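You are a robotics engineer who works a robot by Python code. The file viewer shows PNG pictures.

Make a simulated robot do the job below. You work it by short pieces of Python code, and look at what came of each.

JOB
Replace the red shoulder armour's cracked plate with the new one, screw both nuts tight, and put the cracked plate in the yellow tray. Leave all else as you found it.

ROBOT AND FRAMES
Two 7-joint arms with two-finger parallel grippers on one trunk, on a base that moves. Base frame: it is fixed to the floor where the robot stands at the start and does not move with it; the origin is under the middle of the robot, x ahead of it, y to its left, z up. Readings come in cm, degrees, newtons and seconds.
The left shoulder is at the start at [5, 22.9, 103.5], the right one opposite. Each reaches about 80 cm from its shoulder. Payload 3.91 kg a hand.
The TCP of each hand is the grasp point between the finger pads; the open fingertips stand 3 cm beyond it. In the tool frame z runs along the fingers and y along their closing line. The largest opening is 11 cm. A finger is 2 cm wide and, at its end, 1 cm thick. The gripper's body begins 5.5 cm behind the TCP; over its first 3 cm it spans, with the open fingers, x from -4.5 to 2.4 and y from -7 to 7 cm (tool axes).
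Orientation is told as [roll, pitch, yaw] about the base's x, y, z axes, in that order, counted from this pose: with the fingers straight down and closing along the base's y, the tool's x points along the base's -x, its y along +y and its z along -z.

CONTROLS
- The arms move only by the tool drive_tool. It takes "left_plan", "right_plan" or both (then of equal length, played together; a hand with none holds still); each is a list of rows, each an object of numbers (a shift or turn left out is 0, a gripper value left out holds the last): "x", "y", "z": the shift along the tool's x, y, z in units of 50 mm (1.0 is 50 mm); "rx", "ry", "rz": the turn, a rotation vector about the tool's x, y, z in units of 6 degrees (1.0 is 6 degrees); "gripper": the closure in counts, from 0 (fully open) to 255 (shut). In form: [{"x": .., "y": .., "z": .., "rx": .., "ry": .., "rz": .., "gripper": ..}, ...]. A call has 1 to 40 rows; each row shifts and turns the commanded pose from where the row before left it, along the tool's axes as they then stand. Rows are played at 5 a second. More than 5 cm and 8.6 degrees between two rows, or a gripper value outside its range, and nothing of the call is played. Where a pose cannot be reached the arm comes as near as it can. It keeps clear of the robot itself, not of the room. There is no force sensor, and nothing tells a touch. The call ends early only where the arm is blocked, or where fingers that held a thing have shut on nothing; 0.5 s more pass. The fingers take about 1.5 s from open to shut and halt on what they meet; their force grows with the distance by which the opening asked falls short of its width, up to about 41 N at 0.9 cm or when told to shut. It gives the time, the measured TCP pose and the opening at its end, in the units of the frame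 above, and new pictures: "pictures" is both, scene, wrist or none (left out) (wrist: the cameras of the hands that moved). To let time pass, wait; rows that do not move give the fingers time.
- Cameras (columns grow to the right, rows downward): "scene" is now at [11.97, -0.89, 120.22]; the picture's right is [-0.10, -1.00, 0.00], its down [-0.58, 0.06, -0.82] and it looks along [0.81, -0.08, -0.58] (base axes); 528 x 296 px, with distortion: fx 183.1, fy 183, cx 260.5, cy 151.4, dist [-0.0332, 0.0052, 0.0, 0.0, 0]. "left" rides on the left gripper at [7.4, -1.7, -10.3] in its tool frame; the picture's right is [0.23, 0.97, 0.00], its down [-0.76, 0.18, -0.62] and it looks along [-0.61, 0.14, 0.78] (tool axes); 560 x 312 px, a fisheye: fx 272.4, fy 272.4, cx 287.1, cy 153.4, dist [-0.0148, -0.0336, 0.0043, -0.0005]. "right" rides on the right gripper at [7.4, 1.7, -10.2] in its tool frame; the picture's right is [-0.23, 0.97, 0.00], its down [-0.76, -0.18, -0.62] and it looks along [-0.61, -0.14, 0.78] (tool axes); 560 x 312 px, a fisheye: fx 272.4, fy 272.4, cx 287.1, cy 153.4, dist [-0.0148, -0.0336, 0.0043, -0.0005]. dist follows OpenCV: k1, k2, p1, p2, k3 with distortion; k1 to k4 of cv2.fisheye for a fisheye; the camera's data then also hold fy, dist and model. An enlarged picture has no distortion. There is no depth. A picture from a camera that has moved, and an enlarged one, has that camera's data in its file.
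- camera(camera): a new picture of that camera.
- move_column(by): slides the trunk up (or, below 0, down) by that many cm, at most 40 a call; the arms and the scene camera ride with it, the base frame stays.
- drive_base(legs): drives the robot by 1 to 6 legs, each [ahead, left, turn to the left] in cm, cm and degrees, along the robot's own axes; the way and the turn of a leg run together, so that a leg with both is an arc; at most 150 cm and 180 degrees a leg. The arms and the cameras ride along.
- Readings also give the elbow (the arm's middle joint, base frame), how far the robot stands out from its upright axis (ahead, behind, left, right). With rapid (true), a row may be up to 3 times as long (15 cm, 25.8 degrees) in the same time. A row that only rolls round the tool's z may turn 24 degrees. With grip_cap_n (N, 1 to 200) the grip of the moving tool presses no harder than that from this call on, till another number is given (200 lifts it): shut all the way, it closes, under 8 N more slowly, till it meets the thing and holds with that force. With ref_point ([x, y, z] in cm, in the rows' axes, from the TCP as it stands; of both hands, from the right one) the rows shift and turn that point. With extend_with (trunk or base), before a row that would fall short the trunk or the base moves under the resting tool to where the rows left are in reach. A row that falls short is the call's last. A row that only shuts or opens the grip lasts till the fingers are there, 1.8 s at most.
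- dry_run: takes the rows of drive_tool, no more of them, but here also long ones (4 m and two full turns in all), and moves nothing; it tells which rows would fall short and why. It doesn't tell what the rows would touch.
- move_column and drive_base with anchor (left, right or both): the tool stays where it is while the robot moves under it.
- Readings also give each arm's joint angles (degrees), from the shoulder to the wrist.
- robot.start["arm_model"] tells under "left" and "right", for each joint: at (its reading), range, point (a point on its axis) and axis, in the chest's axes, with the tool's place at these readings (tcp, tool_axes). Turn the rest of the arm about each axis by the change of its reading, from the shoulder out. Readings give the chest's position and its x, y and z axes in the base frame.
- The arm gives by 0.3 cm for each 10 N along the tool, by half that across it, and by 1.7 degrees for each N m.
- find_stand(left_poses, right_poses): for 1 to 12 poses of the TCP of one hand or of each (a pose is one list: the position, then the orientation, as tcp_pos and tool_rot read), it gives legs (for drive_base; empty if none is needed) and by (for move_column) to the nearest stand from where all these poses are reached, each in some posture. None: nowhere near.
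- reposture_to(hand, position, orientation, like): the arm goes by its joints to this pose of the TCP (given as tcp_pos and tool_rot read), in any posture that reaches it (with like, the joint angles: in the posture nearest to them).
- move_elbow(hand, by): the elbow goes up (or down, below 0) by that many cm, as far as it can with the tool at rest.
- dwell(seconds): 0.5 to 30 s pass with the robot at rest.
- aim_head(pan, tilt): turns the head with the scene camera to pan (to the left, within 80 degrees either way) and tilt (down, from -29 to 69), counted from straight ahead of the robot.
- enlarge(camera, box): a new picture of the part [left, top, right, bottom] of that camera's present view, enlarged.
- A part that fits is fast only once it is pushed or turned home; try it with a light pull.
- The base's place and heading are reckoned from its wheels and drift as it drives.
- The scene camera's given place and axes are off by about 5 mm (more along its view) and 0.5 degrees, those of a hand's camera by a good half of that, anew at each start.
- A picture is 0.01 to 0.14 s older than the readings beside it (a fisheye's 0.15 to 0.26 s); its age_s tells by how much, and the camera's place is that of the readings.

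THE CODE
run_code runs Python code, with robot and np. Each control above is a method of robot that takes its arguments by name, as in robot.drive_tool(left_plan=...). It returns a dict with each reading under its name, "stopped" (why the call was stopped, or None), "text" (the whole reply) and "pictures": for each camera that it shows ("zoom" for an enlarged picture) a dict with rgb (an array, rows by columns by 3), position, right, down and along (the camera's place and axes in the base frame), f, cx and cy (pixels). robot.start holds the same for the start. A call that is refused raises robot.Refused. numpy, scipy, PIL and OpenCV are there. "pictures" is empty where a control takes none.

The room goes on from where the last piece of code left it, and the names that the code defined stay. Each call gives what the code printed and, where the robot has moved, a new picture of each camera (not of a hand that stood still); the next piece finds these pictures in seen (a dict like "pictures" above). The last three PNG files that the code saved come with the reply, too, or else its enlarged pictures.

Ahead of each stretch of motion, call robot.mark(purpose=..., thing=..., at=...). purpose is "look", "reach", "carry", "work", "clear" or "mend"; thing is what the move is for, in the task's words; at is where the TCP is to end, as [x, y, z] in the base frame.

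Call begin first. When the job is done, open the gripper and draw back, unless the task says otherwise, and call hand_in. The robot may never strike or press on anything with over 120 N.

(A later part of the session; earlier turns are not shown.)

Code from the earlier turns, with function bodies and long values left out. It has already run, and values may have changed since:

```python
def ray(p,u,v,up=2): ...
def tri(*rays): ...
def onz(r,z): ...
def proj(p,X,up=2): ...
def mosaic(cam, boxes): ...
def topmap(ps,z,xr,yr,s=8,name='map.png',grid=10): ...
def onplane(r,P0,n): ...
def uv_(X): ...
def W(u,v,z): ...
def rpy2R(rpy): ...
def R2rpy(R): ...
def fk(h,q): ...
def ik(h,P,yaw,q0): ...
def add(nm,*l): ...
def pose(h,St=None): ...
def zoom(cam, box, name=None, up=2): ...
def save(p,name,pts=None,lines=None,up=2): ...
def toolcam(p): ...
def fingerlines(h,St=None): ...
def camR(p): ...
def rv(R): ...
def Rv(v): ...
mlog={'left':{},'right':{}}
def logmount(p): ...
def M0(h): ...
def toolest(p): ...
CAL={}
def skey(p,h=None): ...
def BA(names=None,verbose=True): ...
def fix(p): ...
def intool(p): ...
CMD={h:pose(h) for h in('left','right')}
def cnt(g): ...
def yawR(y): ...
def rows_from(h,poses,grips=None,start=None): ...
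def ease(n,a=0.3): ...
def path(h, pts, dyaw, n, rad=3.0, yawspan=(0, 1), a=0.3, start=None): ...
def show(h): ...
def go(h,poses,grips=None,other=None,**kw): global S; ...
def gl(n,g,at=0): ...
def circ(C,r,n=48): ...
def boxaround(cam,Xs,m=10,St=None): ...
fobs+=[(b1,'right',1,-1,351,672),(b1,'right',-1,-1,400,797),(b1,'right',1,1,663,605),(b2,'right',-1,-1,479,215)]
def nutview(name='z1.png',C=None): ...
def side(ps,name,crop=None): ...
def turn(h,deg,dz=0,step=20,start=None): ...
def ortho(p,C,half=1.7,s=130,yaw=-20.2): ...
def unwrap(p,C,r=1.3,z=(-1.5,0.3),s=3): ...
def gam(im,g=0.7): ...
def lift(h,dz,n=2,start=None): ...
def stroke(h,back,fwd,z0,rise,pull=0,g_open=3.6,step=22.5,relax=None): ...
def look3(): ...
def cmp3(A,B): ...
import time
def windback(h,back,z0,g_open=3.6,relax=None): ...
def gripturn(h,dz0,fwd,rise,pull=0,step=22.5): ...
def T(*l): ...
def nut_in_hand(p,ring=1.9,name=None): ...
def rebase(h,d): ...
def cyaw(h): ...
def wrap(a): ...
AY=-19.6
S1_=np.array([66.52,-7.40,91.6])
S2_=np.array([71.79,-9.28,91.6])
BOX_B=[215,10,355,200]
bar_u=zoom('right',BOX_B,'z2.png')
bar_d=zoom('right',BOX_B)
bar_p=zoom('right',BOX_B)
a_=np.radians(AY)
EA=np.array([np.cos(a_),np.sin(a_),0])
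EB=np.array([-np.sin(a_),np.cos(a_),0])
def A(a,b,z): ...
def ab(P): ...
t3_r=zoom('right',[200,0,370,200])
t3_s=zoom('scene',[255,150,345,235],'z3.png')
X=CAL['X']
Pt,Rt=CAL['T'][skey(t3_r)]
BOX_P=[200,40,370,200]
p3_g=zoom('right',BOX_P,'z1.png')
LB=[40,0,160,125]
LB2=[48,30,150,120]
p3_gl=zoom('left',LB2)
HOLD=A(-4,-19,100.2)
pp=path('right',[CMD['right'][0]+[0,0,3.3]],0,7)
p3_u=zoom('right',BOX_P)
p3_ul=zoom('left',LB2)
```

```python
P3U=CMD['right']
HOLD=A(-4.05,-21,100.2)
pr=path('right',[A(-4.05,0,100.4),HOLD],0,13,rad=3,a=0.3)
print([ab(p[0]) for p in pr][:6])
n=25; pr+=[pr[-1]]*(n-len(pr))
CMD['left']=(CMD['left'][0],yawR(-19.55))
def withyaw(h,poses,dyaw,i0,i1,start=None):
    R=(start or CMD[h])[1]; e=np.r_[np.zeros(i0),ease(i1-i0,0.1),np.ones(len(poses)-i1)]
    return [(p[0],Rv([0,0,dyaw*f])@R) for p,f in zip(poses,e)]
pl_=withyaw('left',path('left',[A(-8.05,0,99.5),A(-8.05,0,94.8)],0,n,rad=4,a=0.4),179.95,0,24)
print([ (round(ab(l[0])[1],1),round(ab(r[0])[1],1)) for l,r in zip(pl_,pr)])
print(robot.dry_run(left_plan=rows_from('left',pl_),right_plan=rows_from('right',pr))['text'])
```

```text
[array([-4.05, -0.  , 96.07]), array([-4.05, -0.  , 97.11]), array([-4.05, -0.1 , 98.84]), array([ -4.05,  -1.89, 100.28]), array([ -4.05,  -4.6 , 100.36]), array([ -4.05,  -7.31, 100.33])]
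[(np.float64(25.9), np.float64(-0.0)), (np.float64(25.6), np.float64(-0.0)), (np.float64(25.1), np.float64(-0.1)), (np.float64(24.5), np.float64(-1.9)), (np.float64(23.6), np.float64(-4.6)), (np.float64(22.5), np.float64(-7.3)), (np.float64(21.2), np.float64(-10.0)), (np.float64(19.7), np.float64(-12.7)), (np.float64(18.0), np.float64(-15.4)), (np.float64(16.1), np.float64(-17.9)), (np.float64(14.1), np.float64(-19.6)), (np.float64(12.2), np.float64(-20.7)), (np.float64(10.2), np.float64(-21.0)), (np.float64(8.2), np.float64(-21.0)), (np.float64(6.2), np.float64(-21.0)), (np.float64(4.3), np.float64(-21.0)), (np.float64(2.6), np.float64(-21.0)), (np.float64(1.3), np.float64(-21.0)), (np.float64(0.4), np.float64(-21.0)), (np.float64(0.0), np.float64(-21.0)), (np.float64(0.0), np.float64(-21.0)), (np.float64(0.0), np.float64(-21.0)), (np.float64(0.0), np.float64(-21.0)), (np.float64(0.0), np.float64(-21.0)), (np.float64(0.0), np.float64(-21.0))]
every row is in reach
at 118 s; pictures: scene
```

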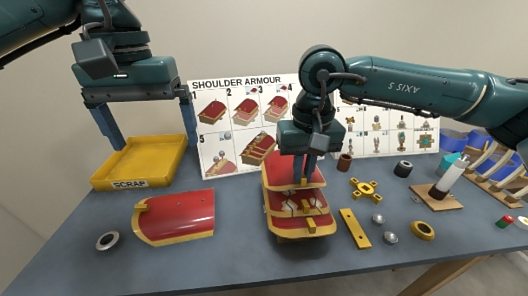

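```python
robot.mark(purpose='reach',thing='cracked plate (left hand), while the right holds the top plate aside',at=[float(x) for x in A(-8.05,0,91.7)])
go('left',pl_,gl(n,cnt(3.0),3),other=('right',pr)); time.sleep(0.4)
t2_l=zoom('left',[170,0,410,200]); save(fix(t2_l),'z1.png',pts=[X['tab2FL'],X['tab2FR'],S1_,S2_,X['crackL'],X['crackR']]); print(ab(toolest(t2_l)[0]))
RB=boxaround('right',[A(-10,0,90),A(9,0,92),A(9,-7,84),A(-6,-7,84),A(0,0,95)],6); print(RB)
t2_r=zoom('right',RB); save(fix(t2_r),'z2.png',pts=[X['tab2FL'],X['tab2FR'],S1_,S2_],lines=fingerlines('left'))
t2_s=zoom('scene',[250,145,345,225]); save(fix(t2_s),'z3.png',pts=[X['tab2FL'],X['tab2FR'],S1_,S2_],lines=fingerlines('left'))
```

```text
t=123.6 left P [59.06 -4.77 94.74] uv [57.07 15.92] rot [0.0, -0.1, 160.4] gap 2.97 | err [ 0.12 -0.07 -0.06] [ 0.03  0.09 -0.  ] | q [135.1, -12.0, -117.2, 84.8, -37.4, 67.3, 74.0] chest [29.4, 18.63, 103.44] stopped None
t=123.6 right P [ 55.59 -25.87 100.24] uv [61.1  -5.08] rot [-0.1, 0.0, -19.7] gap 1.06 | err [-0.07 -0.05  0.04] [-0.09  0.03 -0.  ] | q [109.0, 67.3, -83.2, 107.4, -75.1, 110.8, -136.8] chest [29.4, 18.63, 103.44] stopped None
[-7.82 -0.1  94.74]
[np.float64(412.5790944990979), 0, np.float64(533.3489208095588), np.float64(163.9562990368006)]
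at 124 s; pictures: scene, right, left, z1.png, z2.png, z3.png
```

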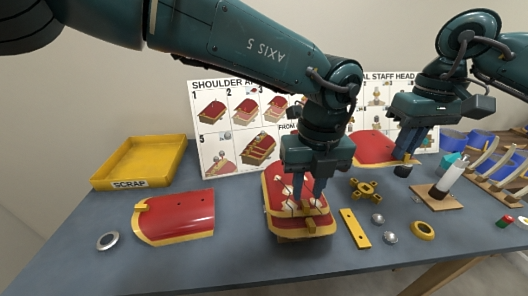

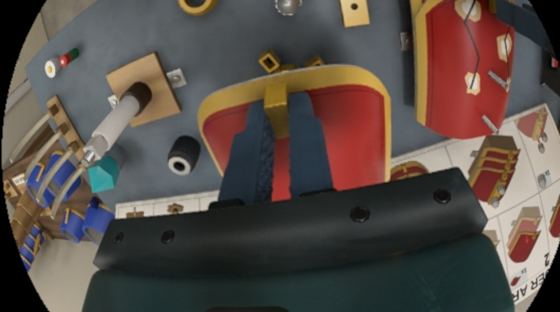

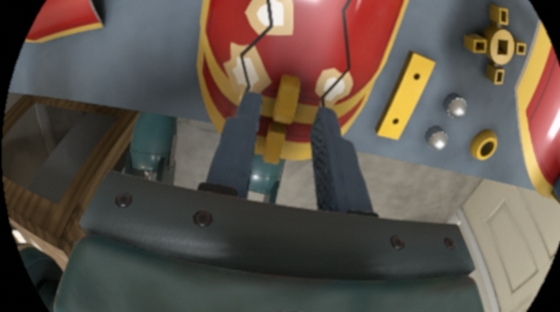

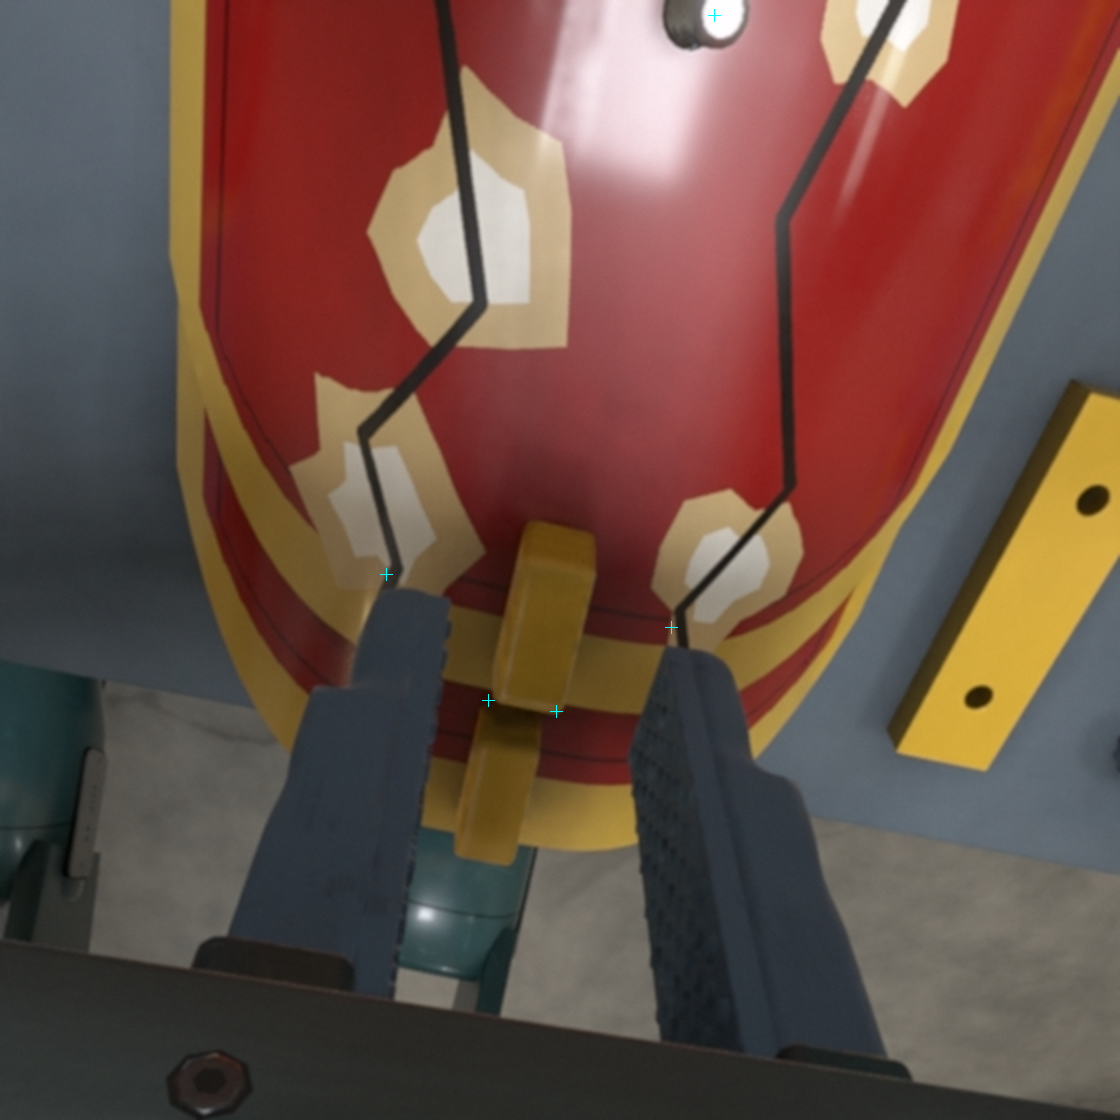

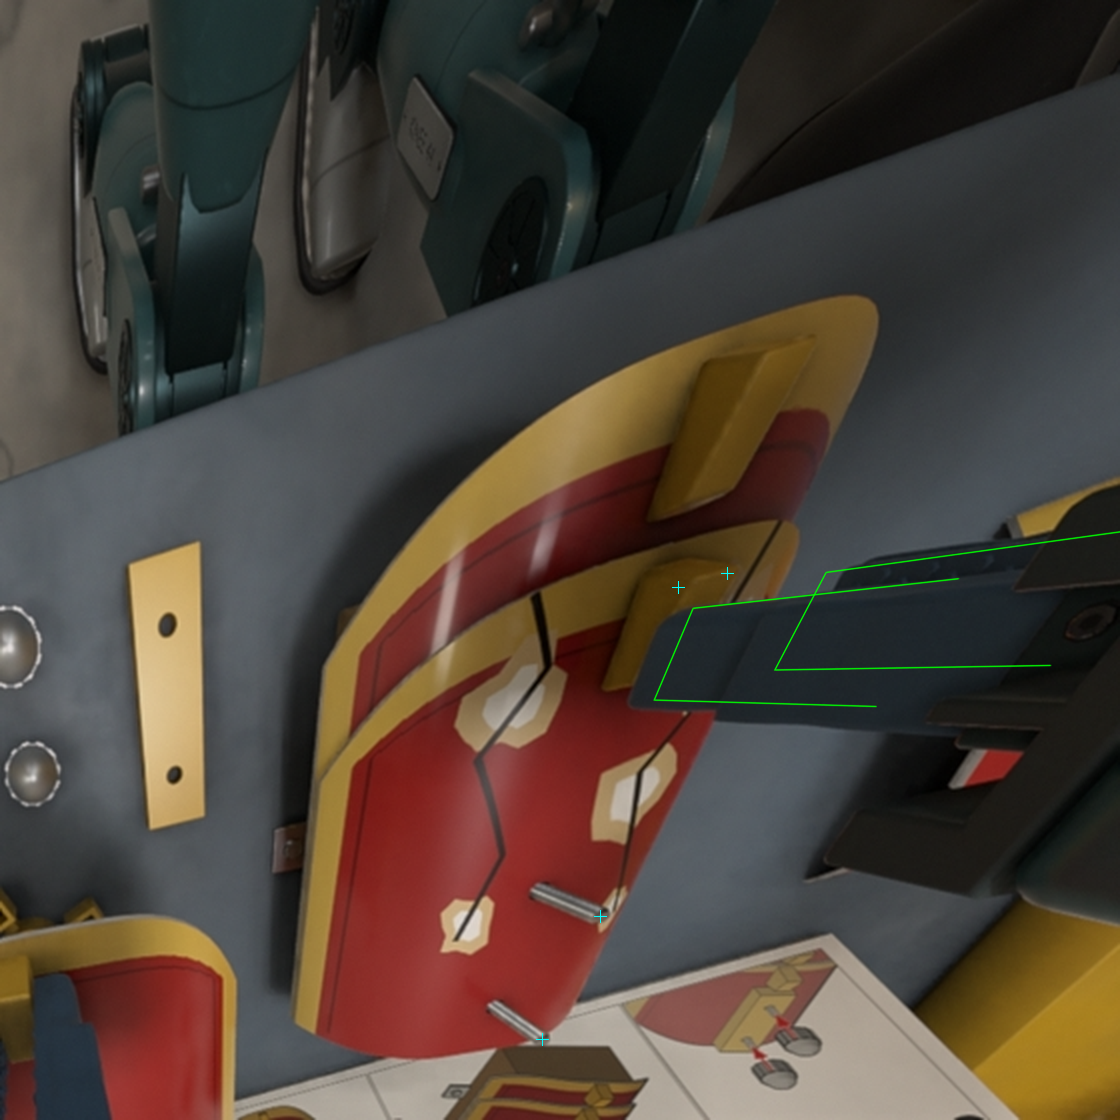

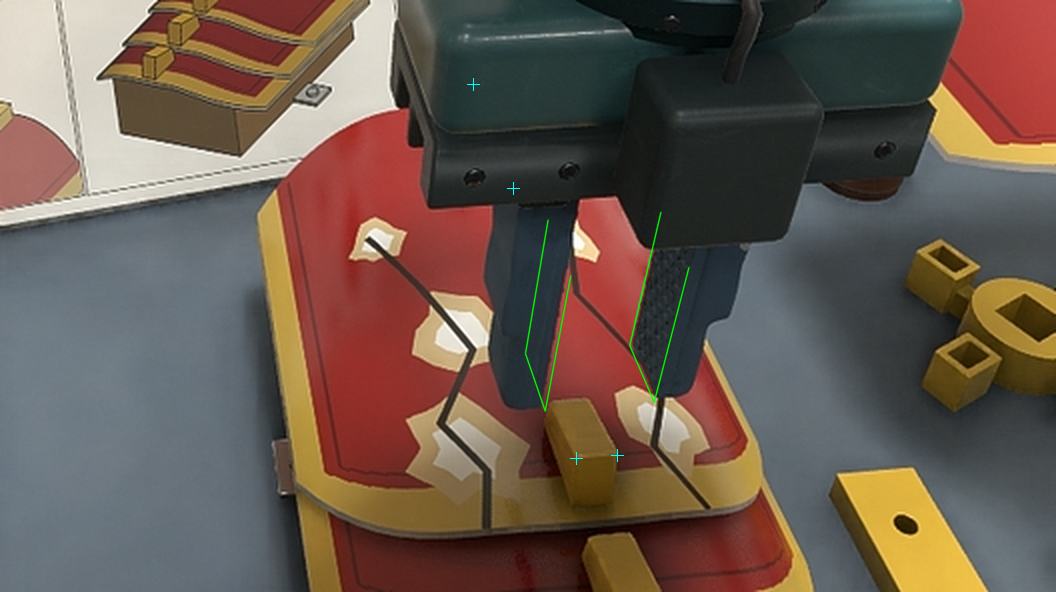

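```python
add('crackL',(t2_l,398,570),(t2_s,487,471)); add('crackR',(t2_l,681,610),(t2_r,548,668),(t2_s,656,445))
add('crL2',(t2_l,362,433),(t2_s,442,423),(t3_r,792,313)); add('crL3',(t2_l,481,303),(t2_r,640,772),(t2_s,473,349))
add('crR2',(t2_l,790,489),(t2_r,479,762)); add('crR3',(t2_l,783,218),(t2_r,503,853),(t2_s,578,292))
add('stud1',(t2_l,723,15),(t2_r,603,917)); add('stud2',(t2_r,544,1040))
add('pbarH1',(t2_l,979,697),(t2_r,167.5,625)); add('pbarH2',(t2_l,1093,500),(t2_r,174.5,775),(t2_s,905.5,524))
add('posterBL',(t2_r,831,935))
fobs+=[(t2_l,'left',1,-1,449,599),(t2_l,'left',1,1,668,645),(t2_l,'left',-1,1,629,760),(t2_s,'left',1,1,633,347),(t2_s,'left',-1,1,656,397),(t2_s,'left',-1,-1,545,407)]
BA(); X=CAL['X']
for k in ('tab2FL','tab2FR','stud1','stud2'): print(k,ab(X[k]))
Pt,Rt=CAL['T'][skey(t2_l)]; print('tool',ab(Pt),R2rpy(Rt),'cmd',ab(CMD['left'][0]),'read',ab(pose('left')[0]))
print([v[0] for v in mlog['left'].values()])
RS=[470,55,525,140]
t2_r2=zoom('right',RS); save(fix(t2_r2),'z1.png',pts=[X['stud1'],X['stud2']])
```

```text
cost 89.75542623812578 534 max 3.6409007964806266
mount [[ 0.16 -0.02  0.27 -0.05  0.05 -0.12]
 [-0.    0.28  0.05  0.11 -0.23 -0.1 ]
 [-0.27 -0.13  0.22 -0.07 -0.03  0.03]] 
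sd [[0.04 0.03 0.04 0.09 0.13 0.08]
 [0.04 0.03 0.04 0.09 0.11 0.08]
 [0.07 0.08 0.05 0.11 0.09 0.06]] fg [0.97 0.07 3.  ]
barFL [64.96 -5.39 90.31] [62.82 17.37 90.31] [0.03 0.03 0.05]
barFR [64.02 -7.99 90.3 ] [62.84 14.61 90.3 ] [0.02 0.02 0.05]
barBL [74.33 -8.71 90.26] [72.76 17.49 90.26] [0.04 0.03 0.06]
tab3FL [61.71 -5.12 90.84] [59.69 16.5  90.84] [0.03 0.03 0.07]
tab3FR [61.32 -6.19 90.8 ] [59.69 15.36 90.8 ] [0.03 0.03 0.07]
nut1ring [66.51 -7.43 91.7 ] [64.98 15.99 91.7 ] [0.03 0.03 0.06]
nut2ring [71.79 -9.32 91.66] [70.59 16.04 91.66] [0.04 0.03 0.06]
hole1 [75.16 19.59 84.13] [63.77 44.34 84.13] [0.07 0.05 0.11]
hole2 [73.95 14.11 84.13] [64.53 38.77 84.13] [0.06 0.04 0.1 ]
goldcornerRear [66.92 13.62 81.11] [58.1  35.89 81.11] [0.05 0.04 0.1 ]
goldcornerFront [69.78 26.63 81.28] [56.29 49.08 81.28] [0.07 0.07 0.13]
cornerRear [66.26 14.08 80.18] [57.33 36.1  80.18] [0.05 0.04 0.1 ]
cornerFront [68.9  26.25 80.13] [55.6  48.43 80.13] [0.07 0.07 0.13]
ntabFnear [76.61 28.85 85.9 ] [61.93 53.53 85.9 ] [0.09 0.07 0.12]
ntabFfar [77.67 28.67 85.94] [63.   53.72 85.94] [0.1  0.08 0.13]
ntabBnear [76.11 26.57 85.24] [62.26 51.22 85.24] [0.09 0.07 0.12]
posterTL [100.31   9.8  106.29] [ 90.75  43.83 106.29] [0.21 0.07 0.1 ]
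posterBL [85.41 12.51 80.41] [75.83 41.23 80.41] [0.11 0.06 0.13]
posterBR [ 77.74 -28.76  80.32] [82.89 -0.15 80.32] [0.18 0.18 0.24]
trayFR [87.27 22.06 84.2 ] [74.28 50.84 84.2 ] [0.16 0.09 0.16]
barBR [ 73.42 -11.34  90.25] [72.82 14.71 90.25] [0.05 0.03 0.08]
crackL [59.61 -2.25 88.49] [56.72 18.47 88.49] [0.03 0.03 0.06]
crackRback [59.76 -8.68 88.78] [59.08 12.49 88.78] [0.03 0.03 0.12]
stud1 [66.52 -7.43 91.57] [65.   16.   91.57] [0.03 0.02 0.05]
stud2 [71.82 -9.29 91.55] [70.61 16.08 91.55] [0.05 0.03 0.07]
blockFR [54.67 -9.1  79.96] [54.45 10.34 79.96] [0.04 0.05 0.07]
sockA [ 59.62 -25.76  79.97] [64.85 -3.59 79.97] [0.04 0.05 0.11]
sockB [ 59.49 -23.91  81.75] [64.08 -1.89 81.75] [0.04 0.05 0.09]
sockC [ 60.93 -23.75  81.6 ] [65.38 -1.25 81.6 ] [0.04 0.05 0.09]
tab2FL [57.96 -3.83 90.1 ] [55.72 16.42 90.1 ] [0.04 0.04 0.1 ]
tab2FR [57.59 -4.92 90.04] [55.75 15.26 90.04] [0.04 0.04 0.1 ]
crackR [58.27 -7.09 88.5 ] [57.14 13.47 88.5 ] [0.03 0.03 0.05]
crL2 [61.78 -2.13 88.13] [58.72 19.34 88.13] [0.03 0.03 0.07]
crL3 [63.53 -4.33 88.56] [61.12 17.88 88.56] [0.03 0.03 0.06]
crR2 [60.17 -8.98 88.2 ] [59.57 12.35 88.2 ] [0.03 0.03 0.07]
crR3 [64.11 -8.65 88.54] [63.15 14.02 88.54] [0.03 0.03 0.06]
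pbarH1 [ 50.92 -15.73  80.95] [53.22  2.82 80.95] [0.04 0.04 0.09]
pbarH2 [ 56.22 -17.6   80.96] [58.84  2.89 80.96] [0.04 0.04 0.08]
tab2FL [-9.26  0.49 90.1 ]
tab2FR [-9.24 -0.66 90.04]
stud1 [ 0.01 -0.02 91.57]
stud2 [ 5.63 -0.   91.55]
tool [-7.87 -0.04 94.79] [ -0.06  -0.17 160.47] cmd [-8.05  0.   94.8 ] read [-7.91 -0.02 94.74]
[array([  7.35,  -1.82, -10.3 ]), array([  7.24,  -1.77, -10.38]), array([  7.24,  -1.77, -10.38]), array([  7.32,  -1.76, -10.29]), array([  7.32,  -1.76, -10.29]), array([  7.14,  -1.72, -10.26]), array([  7.31,  -1.87, -10.36]), array([  7.47,  -1.62, -10.31])]
at 124 s; pictures: z1.png
```

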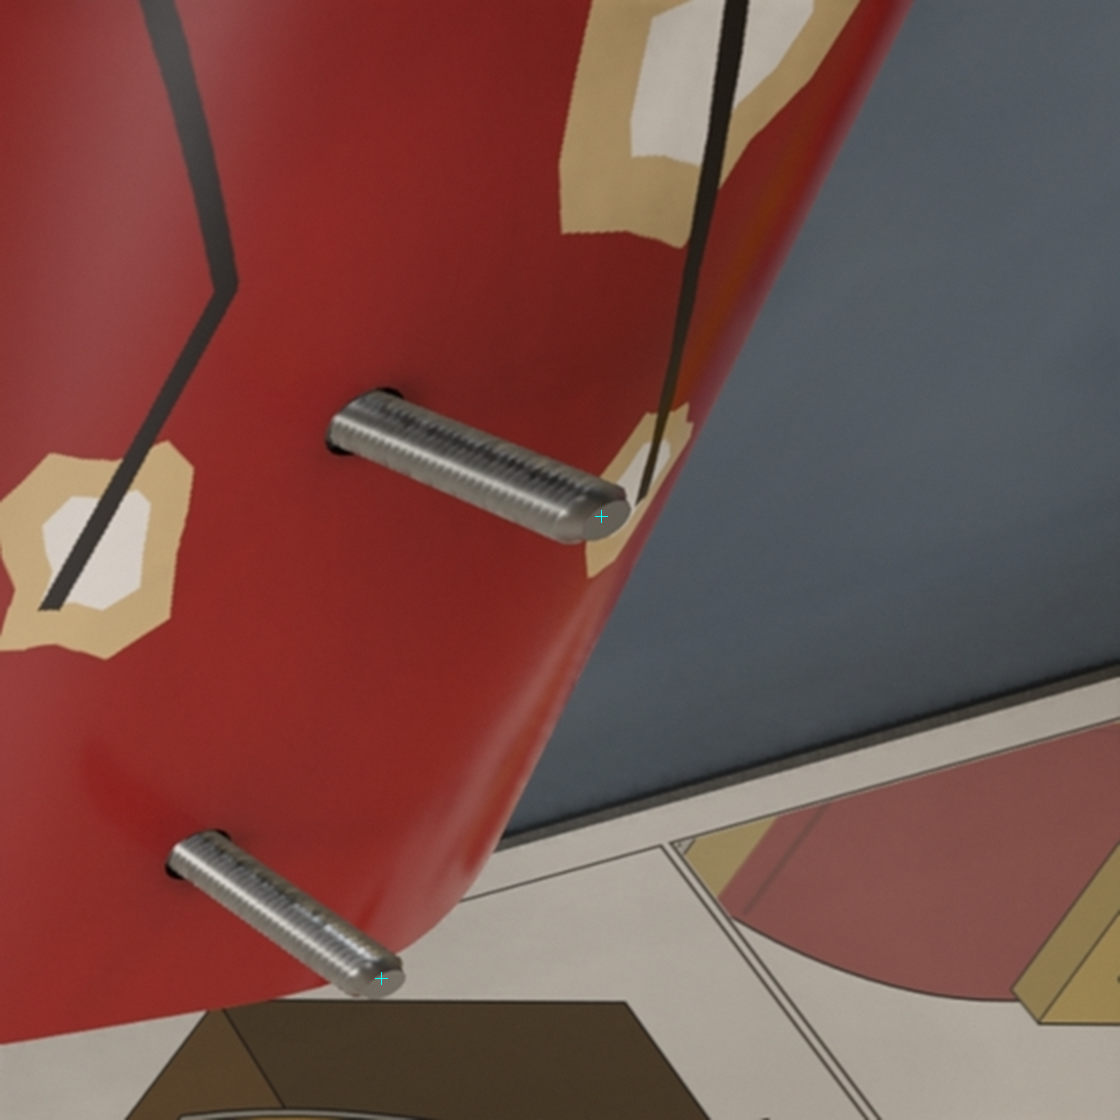

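```python
for nm,px in dict(h1=(364,421),h2=(197,854),s1=(610,518),s2=(387,982)).items(): print(nm,ab(onplane(ray(fix(t2_r2),*px),S1_,EB)))
CMD['left']=(Pt.copy(),CMD['left'][1])
pp=path('left',[A(-7.98,-0.06,91.68)],0,5)
go('left',pp+[pp[-1]],gl(6,255,5)); time.sleep(0.3)
BOX_L=[185,0,405,170]
p2_g=zoom('left',BOX_L); p2_gr=zoom('right',RS); print(ab(toolest(p2_g)[0])); P2G=CMD['left']
robot.mark(purpose='carry',thing='cracked plate to the yellow tray',at=[float(x) for x in W(79.5,61.5,87.3)])
pp=path('left',[CMD['left'][0]+[0,0,3.5]],0,7)
go('left',pp); time.sleep(0.3)
p2_u=zoom('left',BOX_L); p2_ur=zoom('right',RS); print(ab(toolest(p2_u)[0])); P2U=CMD['left']
p2_us=zoom('scene',[250,145,345,225])
side([p2_g,p2_u],'z1.png'); side([p2_gr,p2_ur],'z2.png')
tr_s=zoom('scene',[85,125,200,198],'z3.png')
```

```text
h1 [ 0.06 -0.   88.53]
h2 [ 5.69  0.   88.52]
s1 [ 0.01 -0.   91.64]
s2 [ 5.62 -0.   91.63]
t=125.6 left P [58.95 -4.66 91.69] uv [56.93 15.98] rot [0.0, -0.1, 160.3] gap 1.11 | err [-0.03  0.12  0.01] [ 0.03  0.09 -0.1 ] | q [132.9, -13.2, -119.2, 86.6, -39.1, 63.2, 75.2] chest [29.4, 18.63, 103.44] stopped None
[-7.97 -0.09 91.68]
t=127.3 left P [58.93 -4.74 95.15] uv [56.94 15.9 ] rot [0.0, -0.2, 160.3] gap 1.11 | err [-0.05  0.04 -0.03] [ 0.07  0.19 -0.1 ] | q [135.9, -12.1, -117.3, 84.6, -36.3, 67.5, 73.3] chest [29.4, 18.63, 103.5] stopped None
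[-8.   -0.09 95.11]
at 127 s; pictures: scene, left, z1.png, z2.png, z3.png
```

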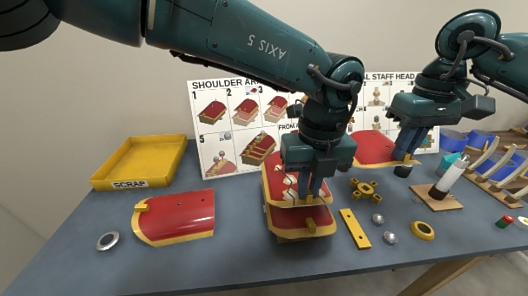

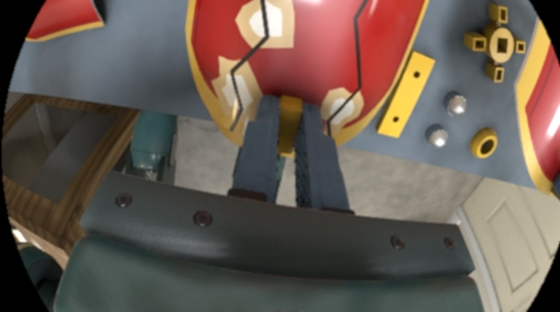

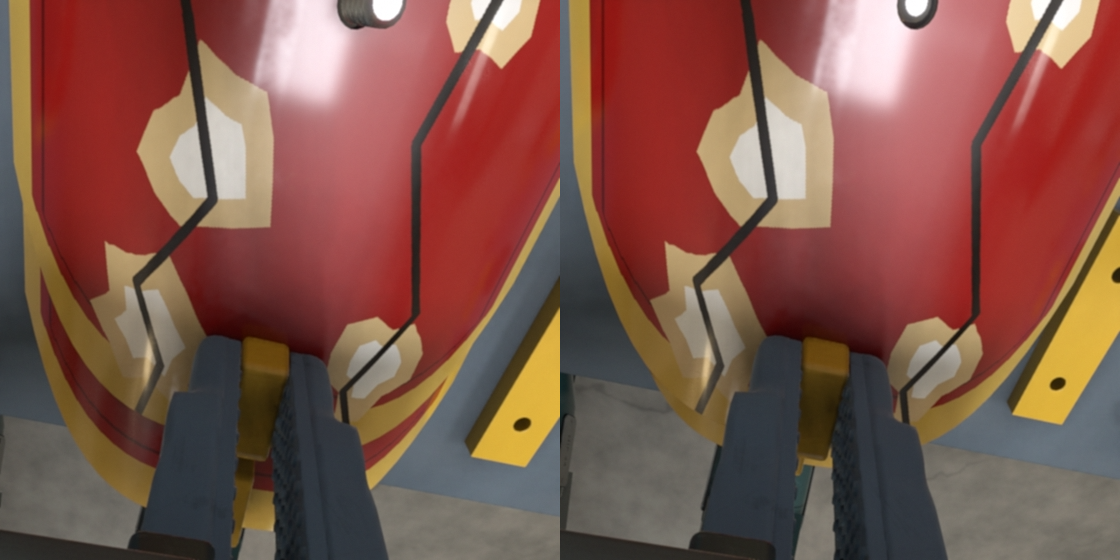

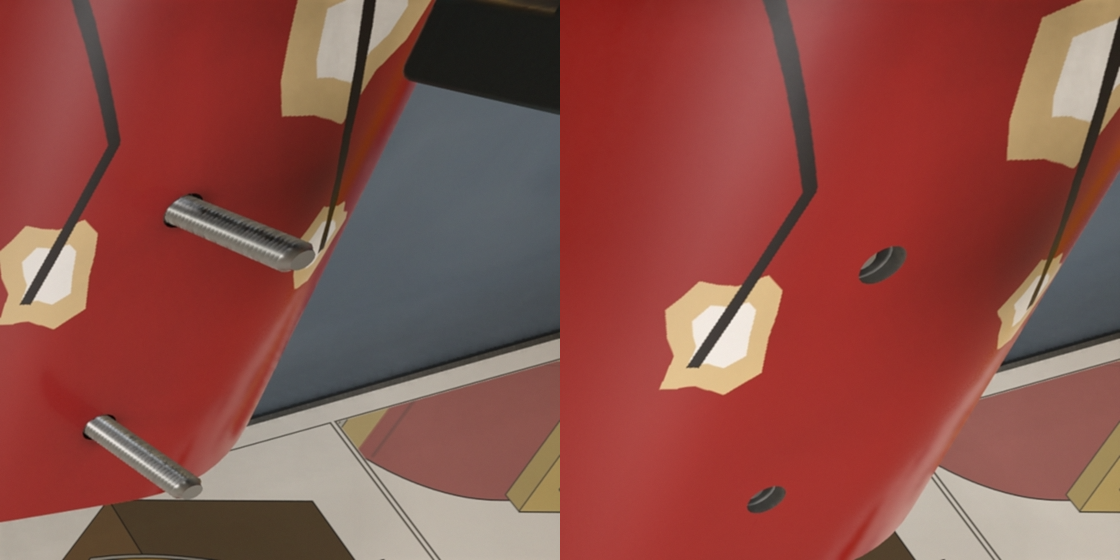

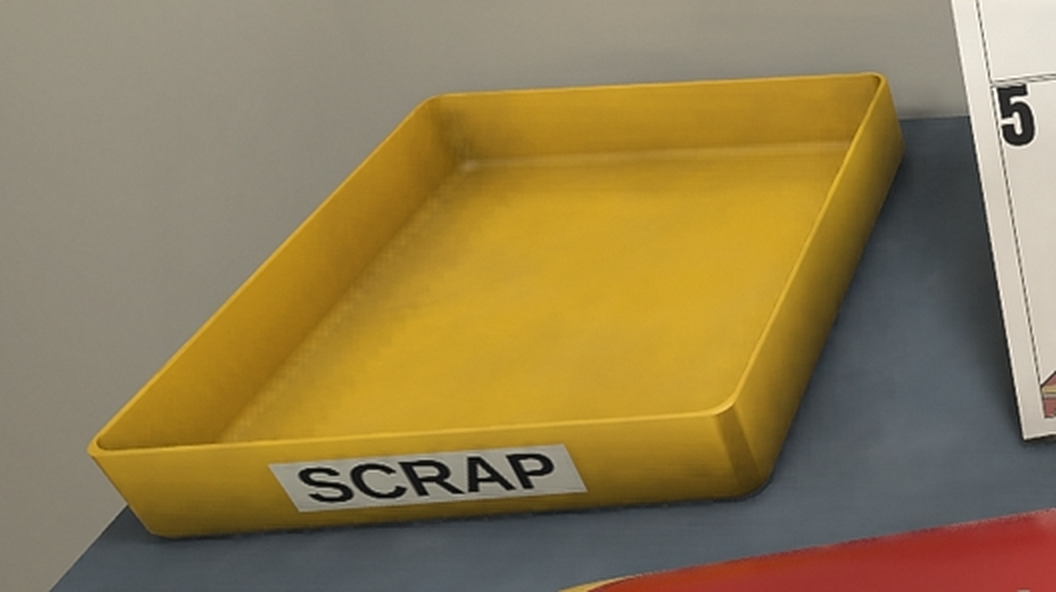

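```python
tc=np.array([uv_(onz(ray(fix(tr_s),*px),84.2)) for px in [(84,452),(733,409),(887,72),(429,94)]]); print(tc,tc.mean(0))
cu,cv_=tc.mean(0)[:2]; TU=cu-7.05
P=CMD['left'][0]
pp=path('left',[np.r_[P[:2],100.8],W(62,55.5,98),W(TU,cv_,94.5),W(TU,cv_,88.8)],-0.5,27,rad=3.5,a=0.22)
for p in pp: print(uv_(p[0]),end=' ')
print(robot.dry_run(left_plan=rows_from('left',pp))['text'])
```

```text
[[74.01 72.57 84.2 ]
 [74.24 50.67 84.2 ]
 [98.85 51.12 84.2 ]
 [98.64 72.88 84.2 ]] [86.43 61.81 84.2 ]
[57.   15.88 95.45] [57.   15.88 96.26] [57.   15.88 97.6 ] [57.05 16.22 99.43] [ 57.3   18.24 100.55] [ 57.67  21.16 100.43] [ 58.07  24.33 100.2 ] [58.47 27.49 99.98] [58.87 30.65 99.76] [59.27 33.81 99.53] [59.66 36.97 99.31] [60.06 40.14 99.09] [60.46 43.3  98.86] [60.86 46.46 98.64] [61.26 49.62 98.42] [61.7  52.78 98.18] [63.23 55.49 97.77] [65.99 56.95 97.2 ] [68.94 58.02 96.6 ] [71.89 59.09 96.01] [74.84 60.16 95.42] [77.53 61.14 94.7 ] [79.13 61.72 93.07] [79.38 61.81 91.22] [79.38 61.81 89.88] [79.38 61.81 89.07] [79.38 61.81 88.8 ] every row is in reach
at 127 s; pictures: scene
```

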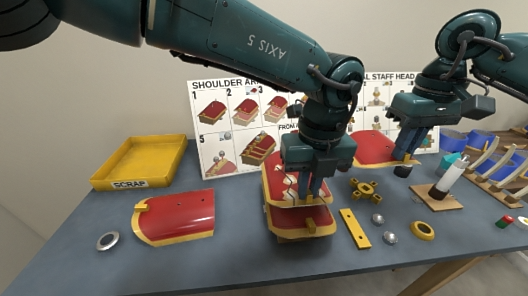

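```python
go('left',pp); time.sleep(0.4)
tr_s2=zoom('scene',[85,110,200,198],'z1.png'); tr_l=zoom('left',[100,0,480,200],'z2.png'); print(uv_(toolest(tr_l)[0]))
bare_r=zoom('right',RS); bare_s=zoom('scene',[255,150,345,235]); side([bare_r,bare_s],'z3.png')
```

```text
t=133.0 left P [95.71 30.65 88.99] uv [79.24 61.81] rot [0.1, 0.0, 160.2] gap 1.11 | err [-0.13  0.05  0.19] [-0.09  0.03  0.3 ] | q [110.8, 37.6, -123.0, 60.8, -65.8, 81.4, 16.5] chest [29.56, 18.59, 103.42] stopped None
[79.35 61.79 88.87]
at 133 s; pictures: scene, left, z1.png, z2.png, z3.png
```

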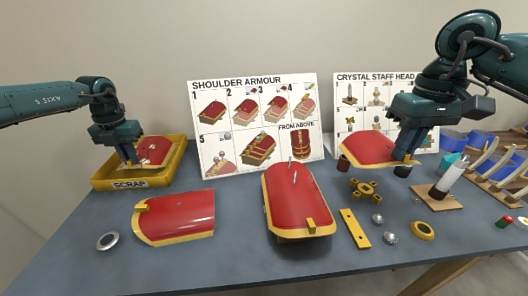

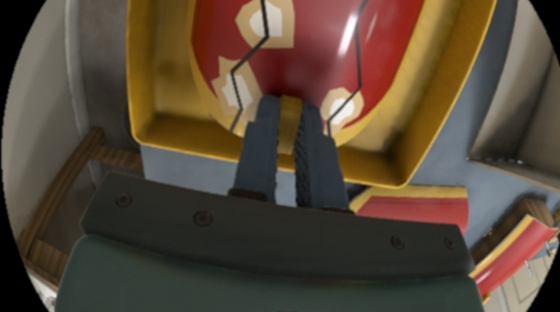

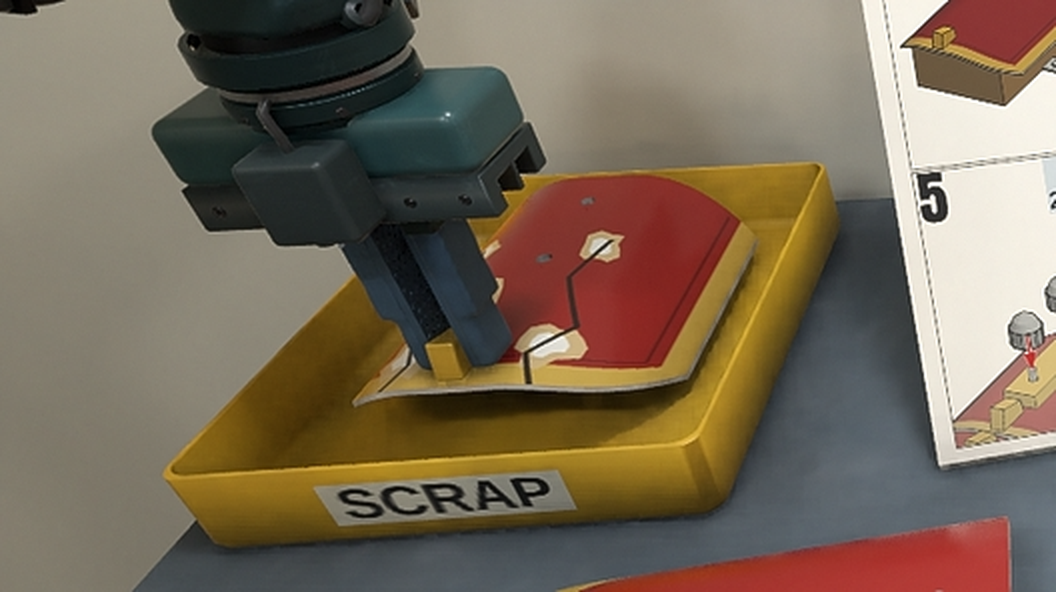

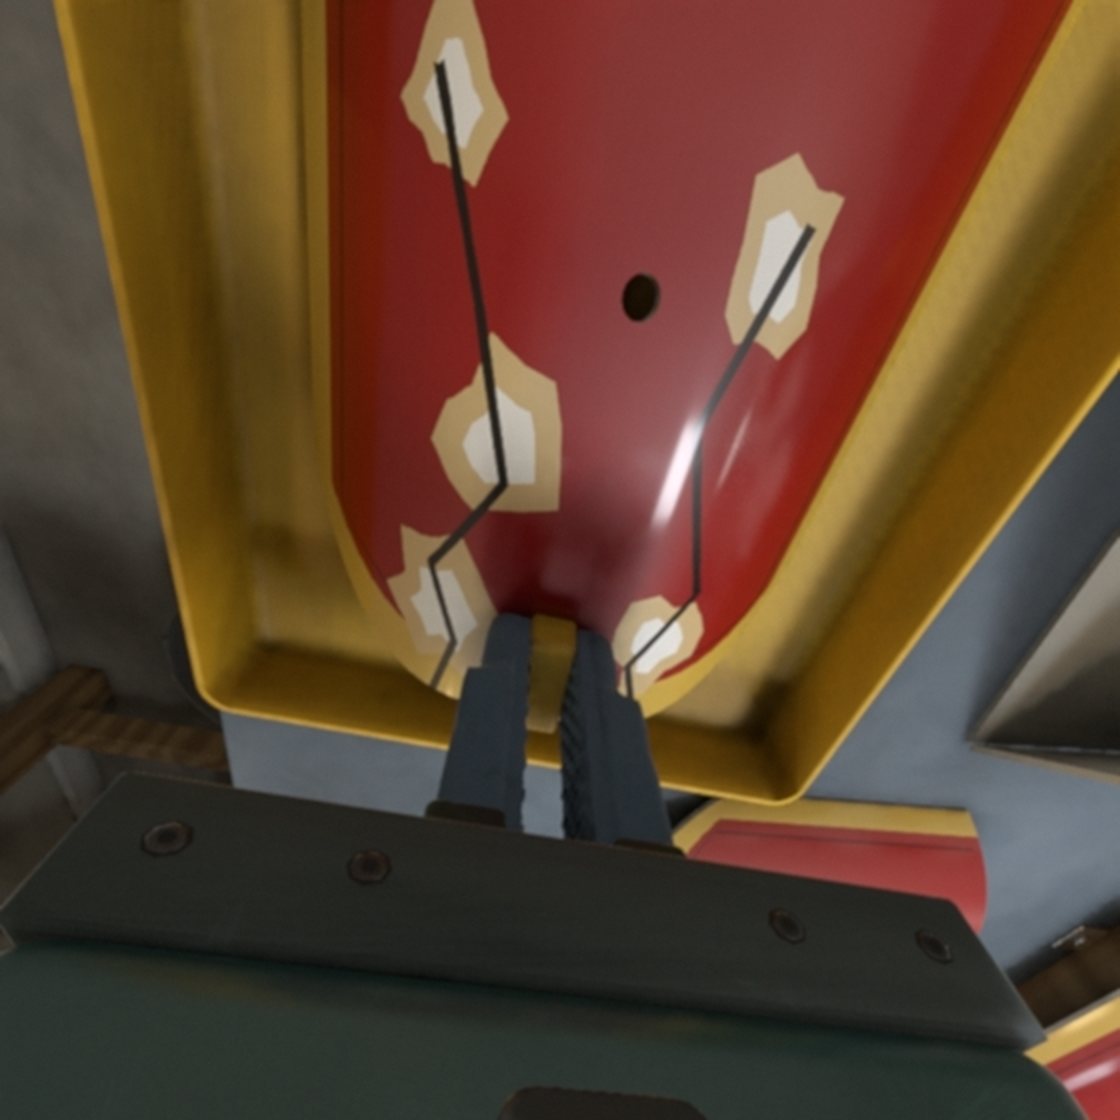

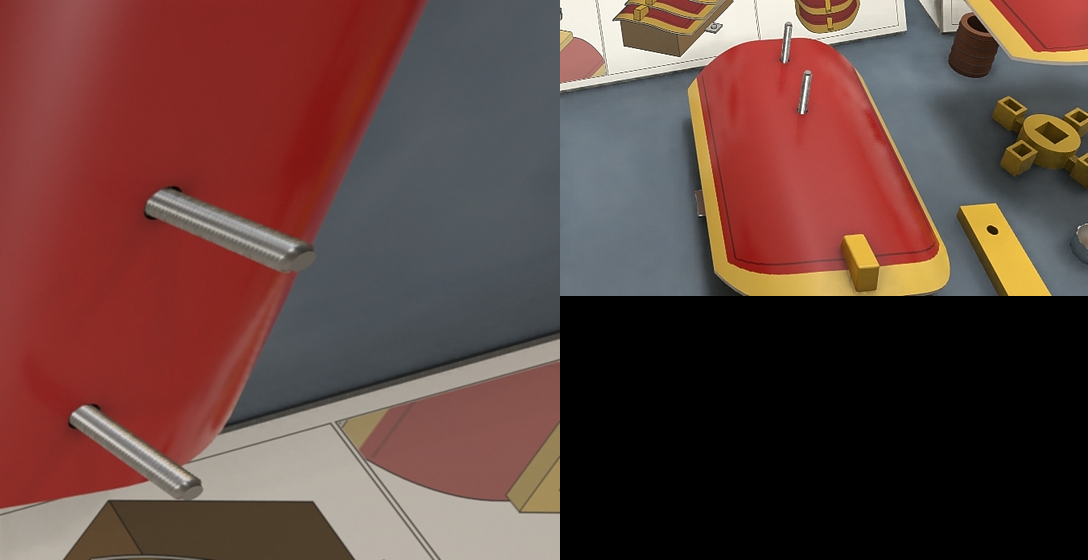

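```python
pp=path('left',[CMD['left'][0]+[0,0,-1.3]],0,4)
go('left',pp); a1=zoom('left',BOX_L); print(toolest(a1)[0])
go('left',[CMD['left']],[cnt(3.0)]); time.sleep(0.3); a2=zoom('left',BOX_L); side([a1,a2],'z1.png')
NY=-102.4; EN=np.array([np.cos(np.radians(NY)),np.sin(np.radians(NY)),0])
GN=X['hole1']-8.03*EN; GN[2]=87.35
robot.mark(purpose='reach',thing='new plate',at=[float(x) for x in GN])
pp=lift('left',2.6,3)
pp+=path('left',[pp[-1][0]+[0,0,3.0],np.r_[GN[:2],93.3],np.r_[GN[:2],90.45]],wrap(NY+180-cyaw('left')),13,rad=3,a=0.2,start=pp[-1])
go('left',pp); time.sleep(0.4)
n2_l=zoom('left',[170,0,410,200]); side([t2_l,n2_l],'z2.png'); print(toolest(n2_l)[0],GN)
n2_s=zoom('scene',[85,125,225,250],'z3.png')
```

```text
t=134.0 left P [95.82 30.71 87.68] uv [79.32 61.91] rot [0.1, 0.1, 160.2] gap 1.11 | err [-0.02  0.11  0.18] [-0.13 -0.06  0.3 ] | q [109.6, 37.8, -123.1, 61.2, -66.3, 80.1, 16.7] chest [29.52, 18.58, 103.43] stopped None
[95.84 30.58 87.65]
t=134.8 left P [95.74 30.63 87.63] uv [79.27 61.8 ] rot [0.1, 0.2, 160.2] gap 2.97 | err [-0.1   0.03  0.13] [-0.16 -0.15  0.3 ] | q [109.7, 37.9, -123.1, 61.3, -66.3, 79.9, 16.8] chest [29.54, 18.59, 103.42] stopped None
t=138.4 left P [76.85 27.52 90.52] uv [62.62 52.36] rot [0.0, 0.0, 77.7] gap 2.98 | err [-0.03  0.09  0.07] [0.  0.  0.1] | q [121.6, 54.1, -117.6, 112.8, -73.8, 82.3, -29.5] chest [29.55, 18.57, 103.42] stopped None
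[76.8  27.43 90.46] [76.88 27.43 87.35]
at 138 s; pictures: scene, left, z1.png, z2.png, z3.png
```

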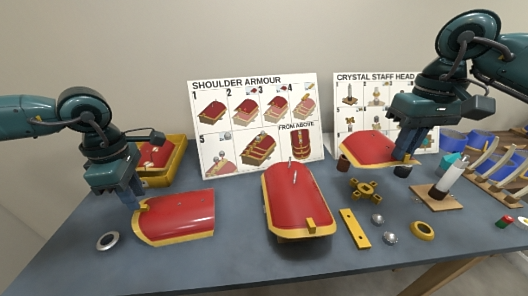

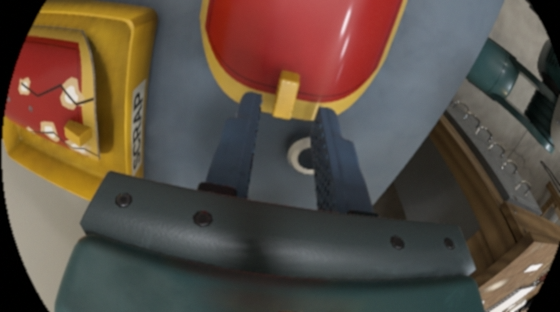

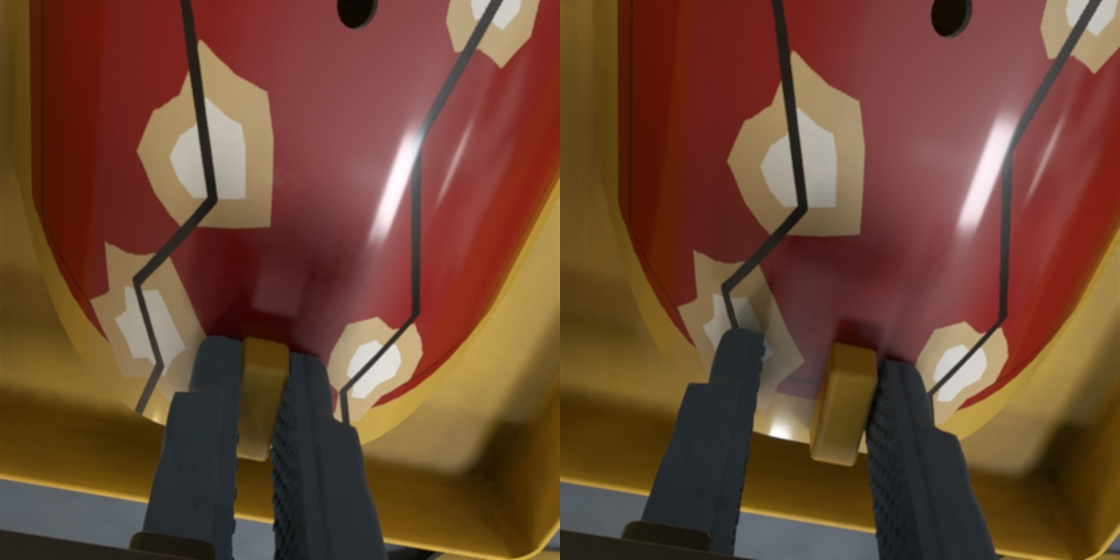

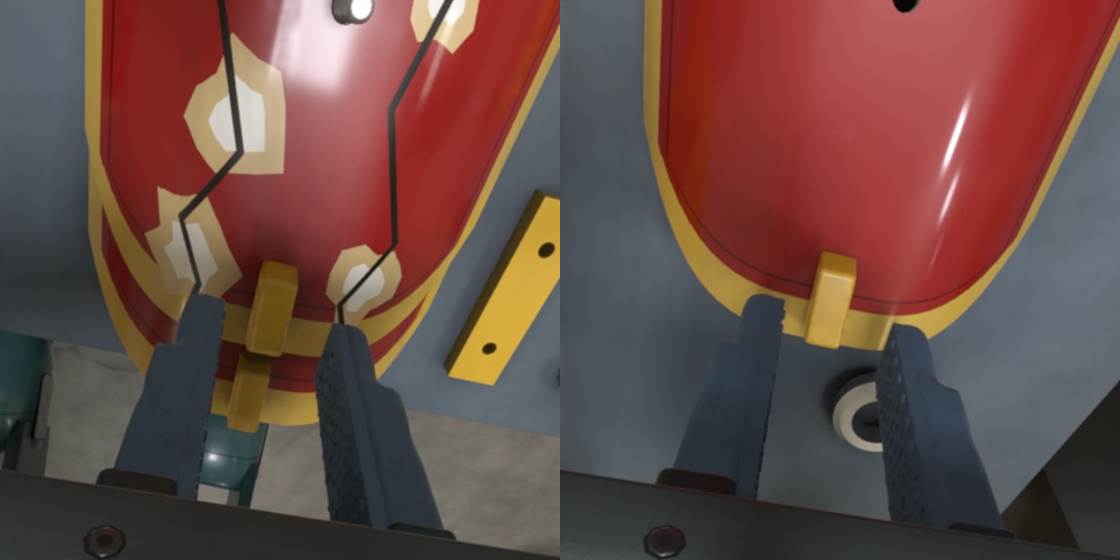

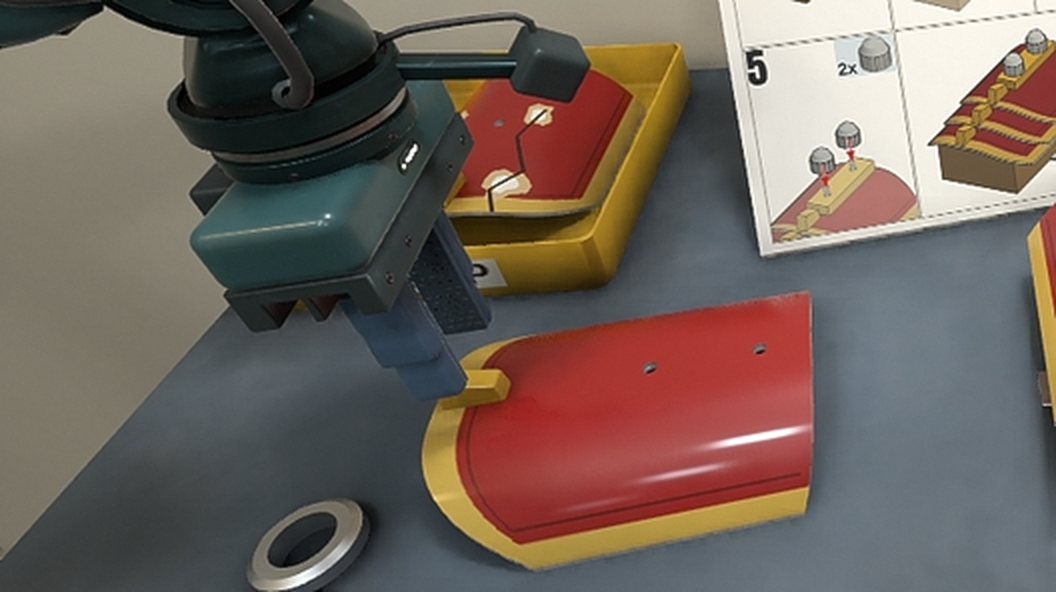

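```python
save(n2_l,'z1.png')
n3_l=zoom('left',[255,60,325,130],'z2.png')
n3_s=zoom('scene',[120,185,208,234],'z3.png')
```

```text
at 138 s; pictures: z1.png, z2.png, z3.png
```

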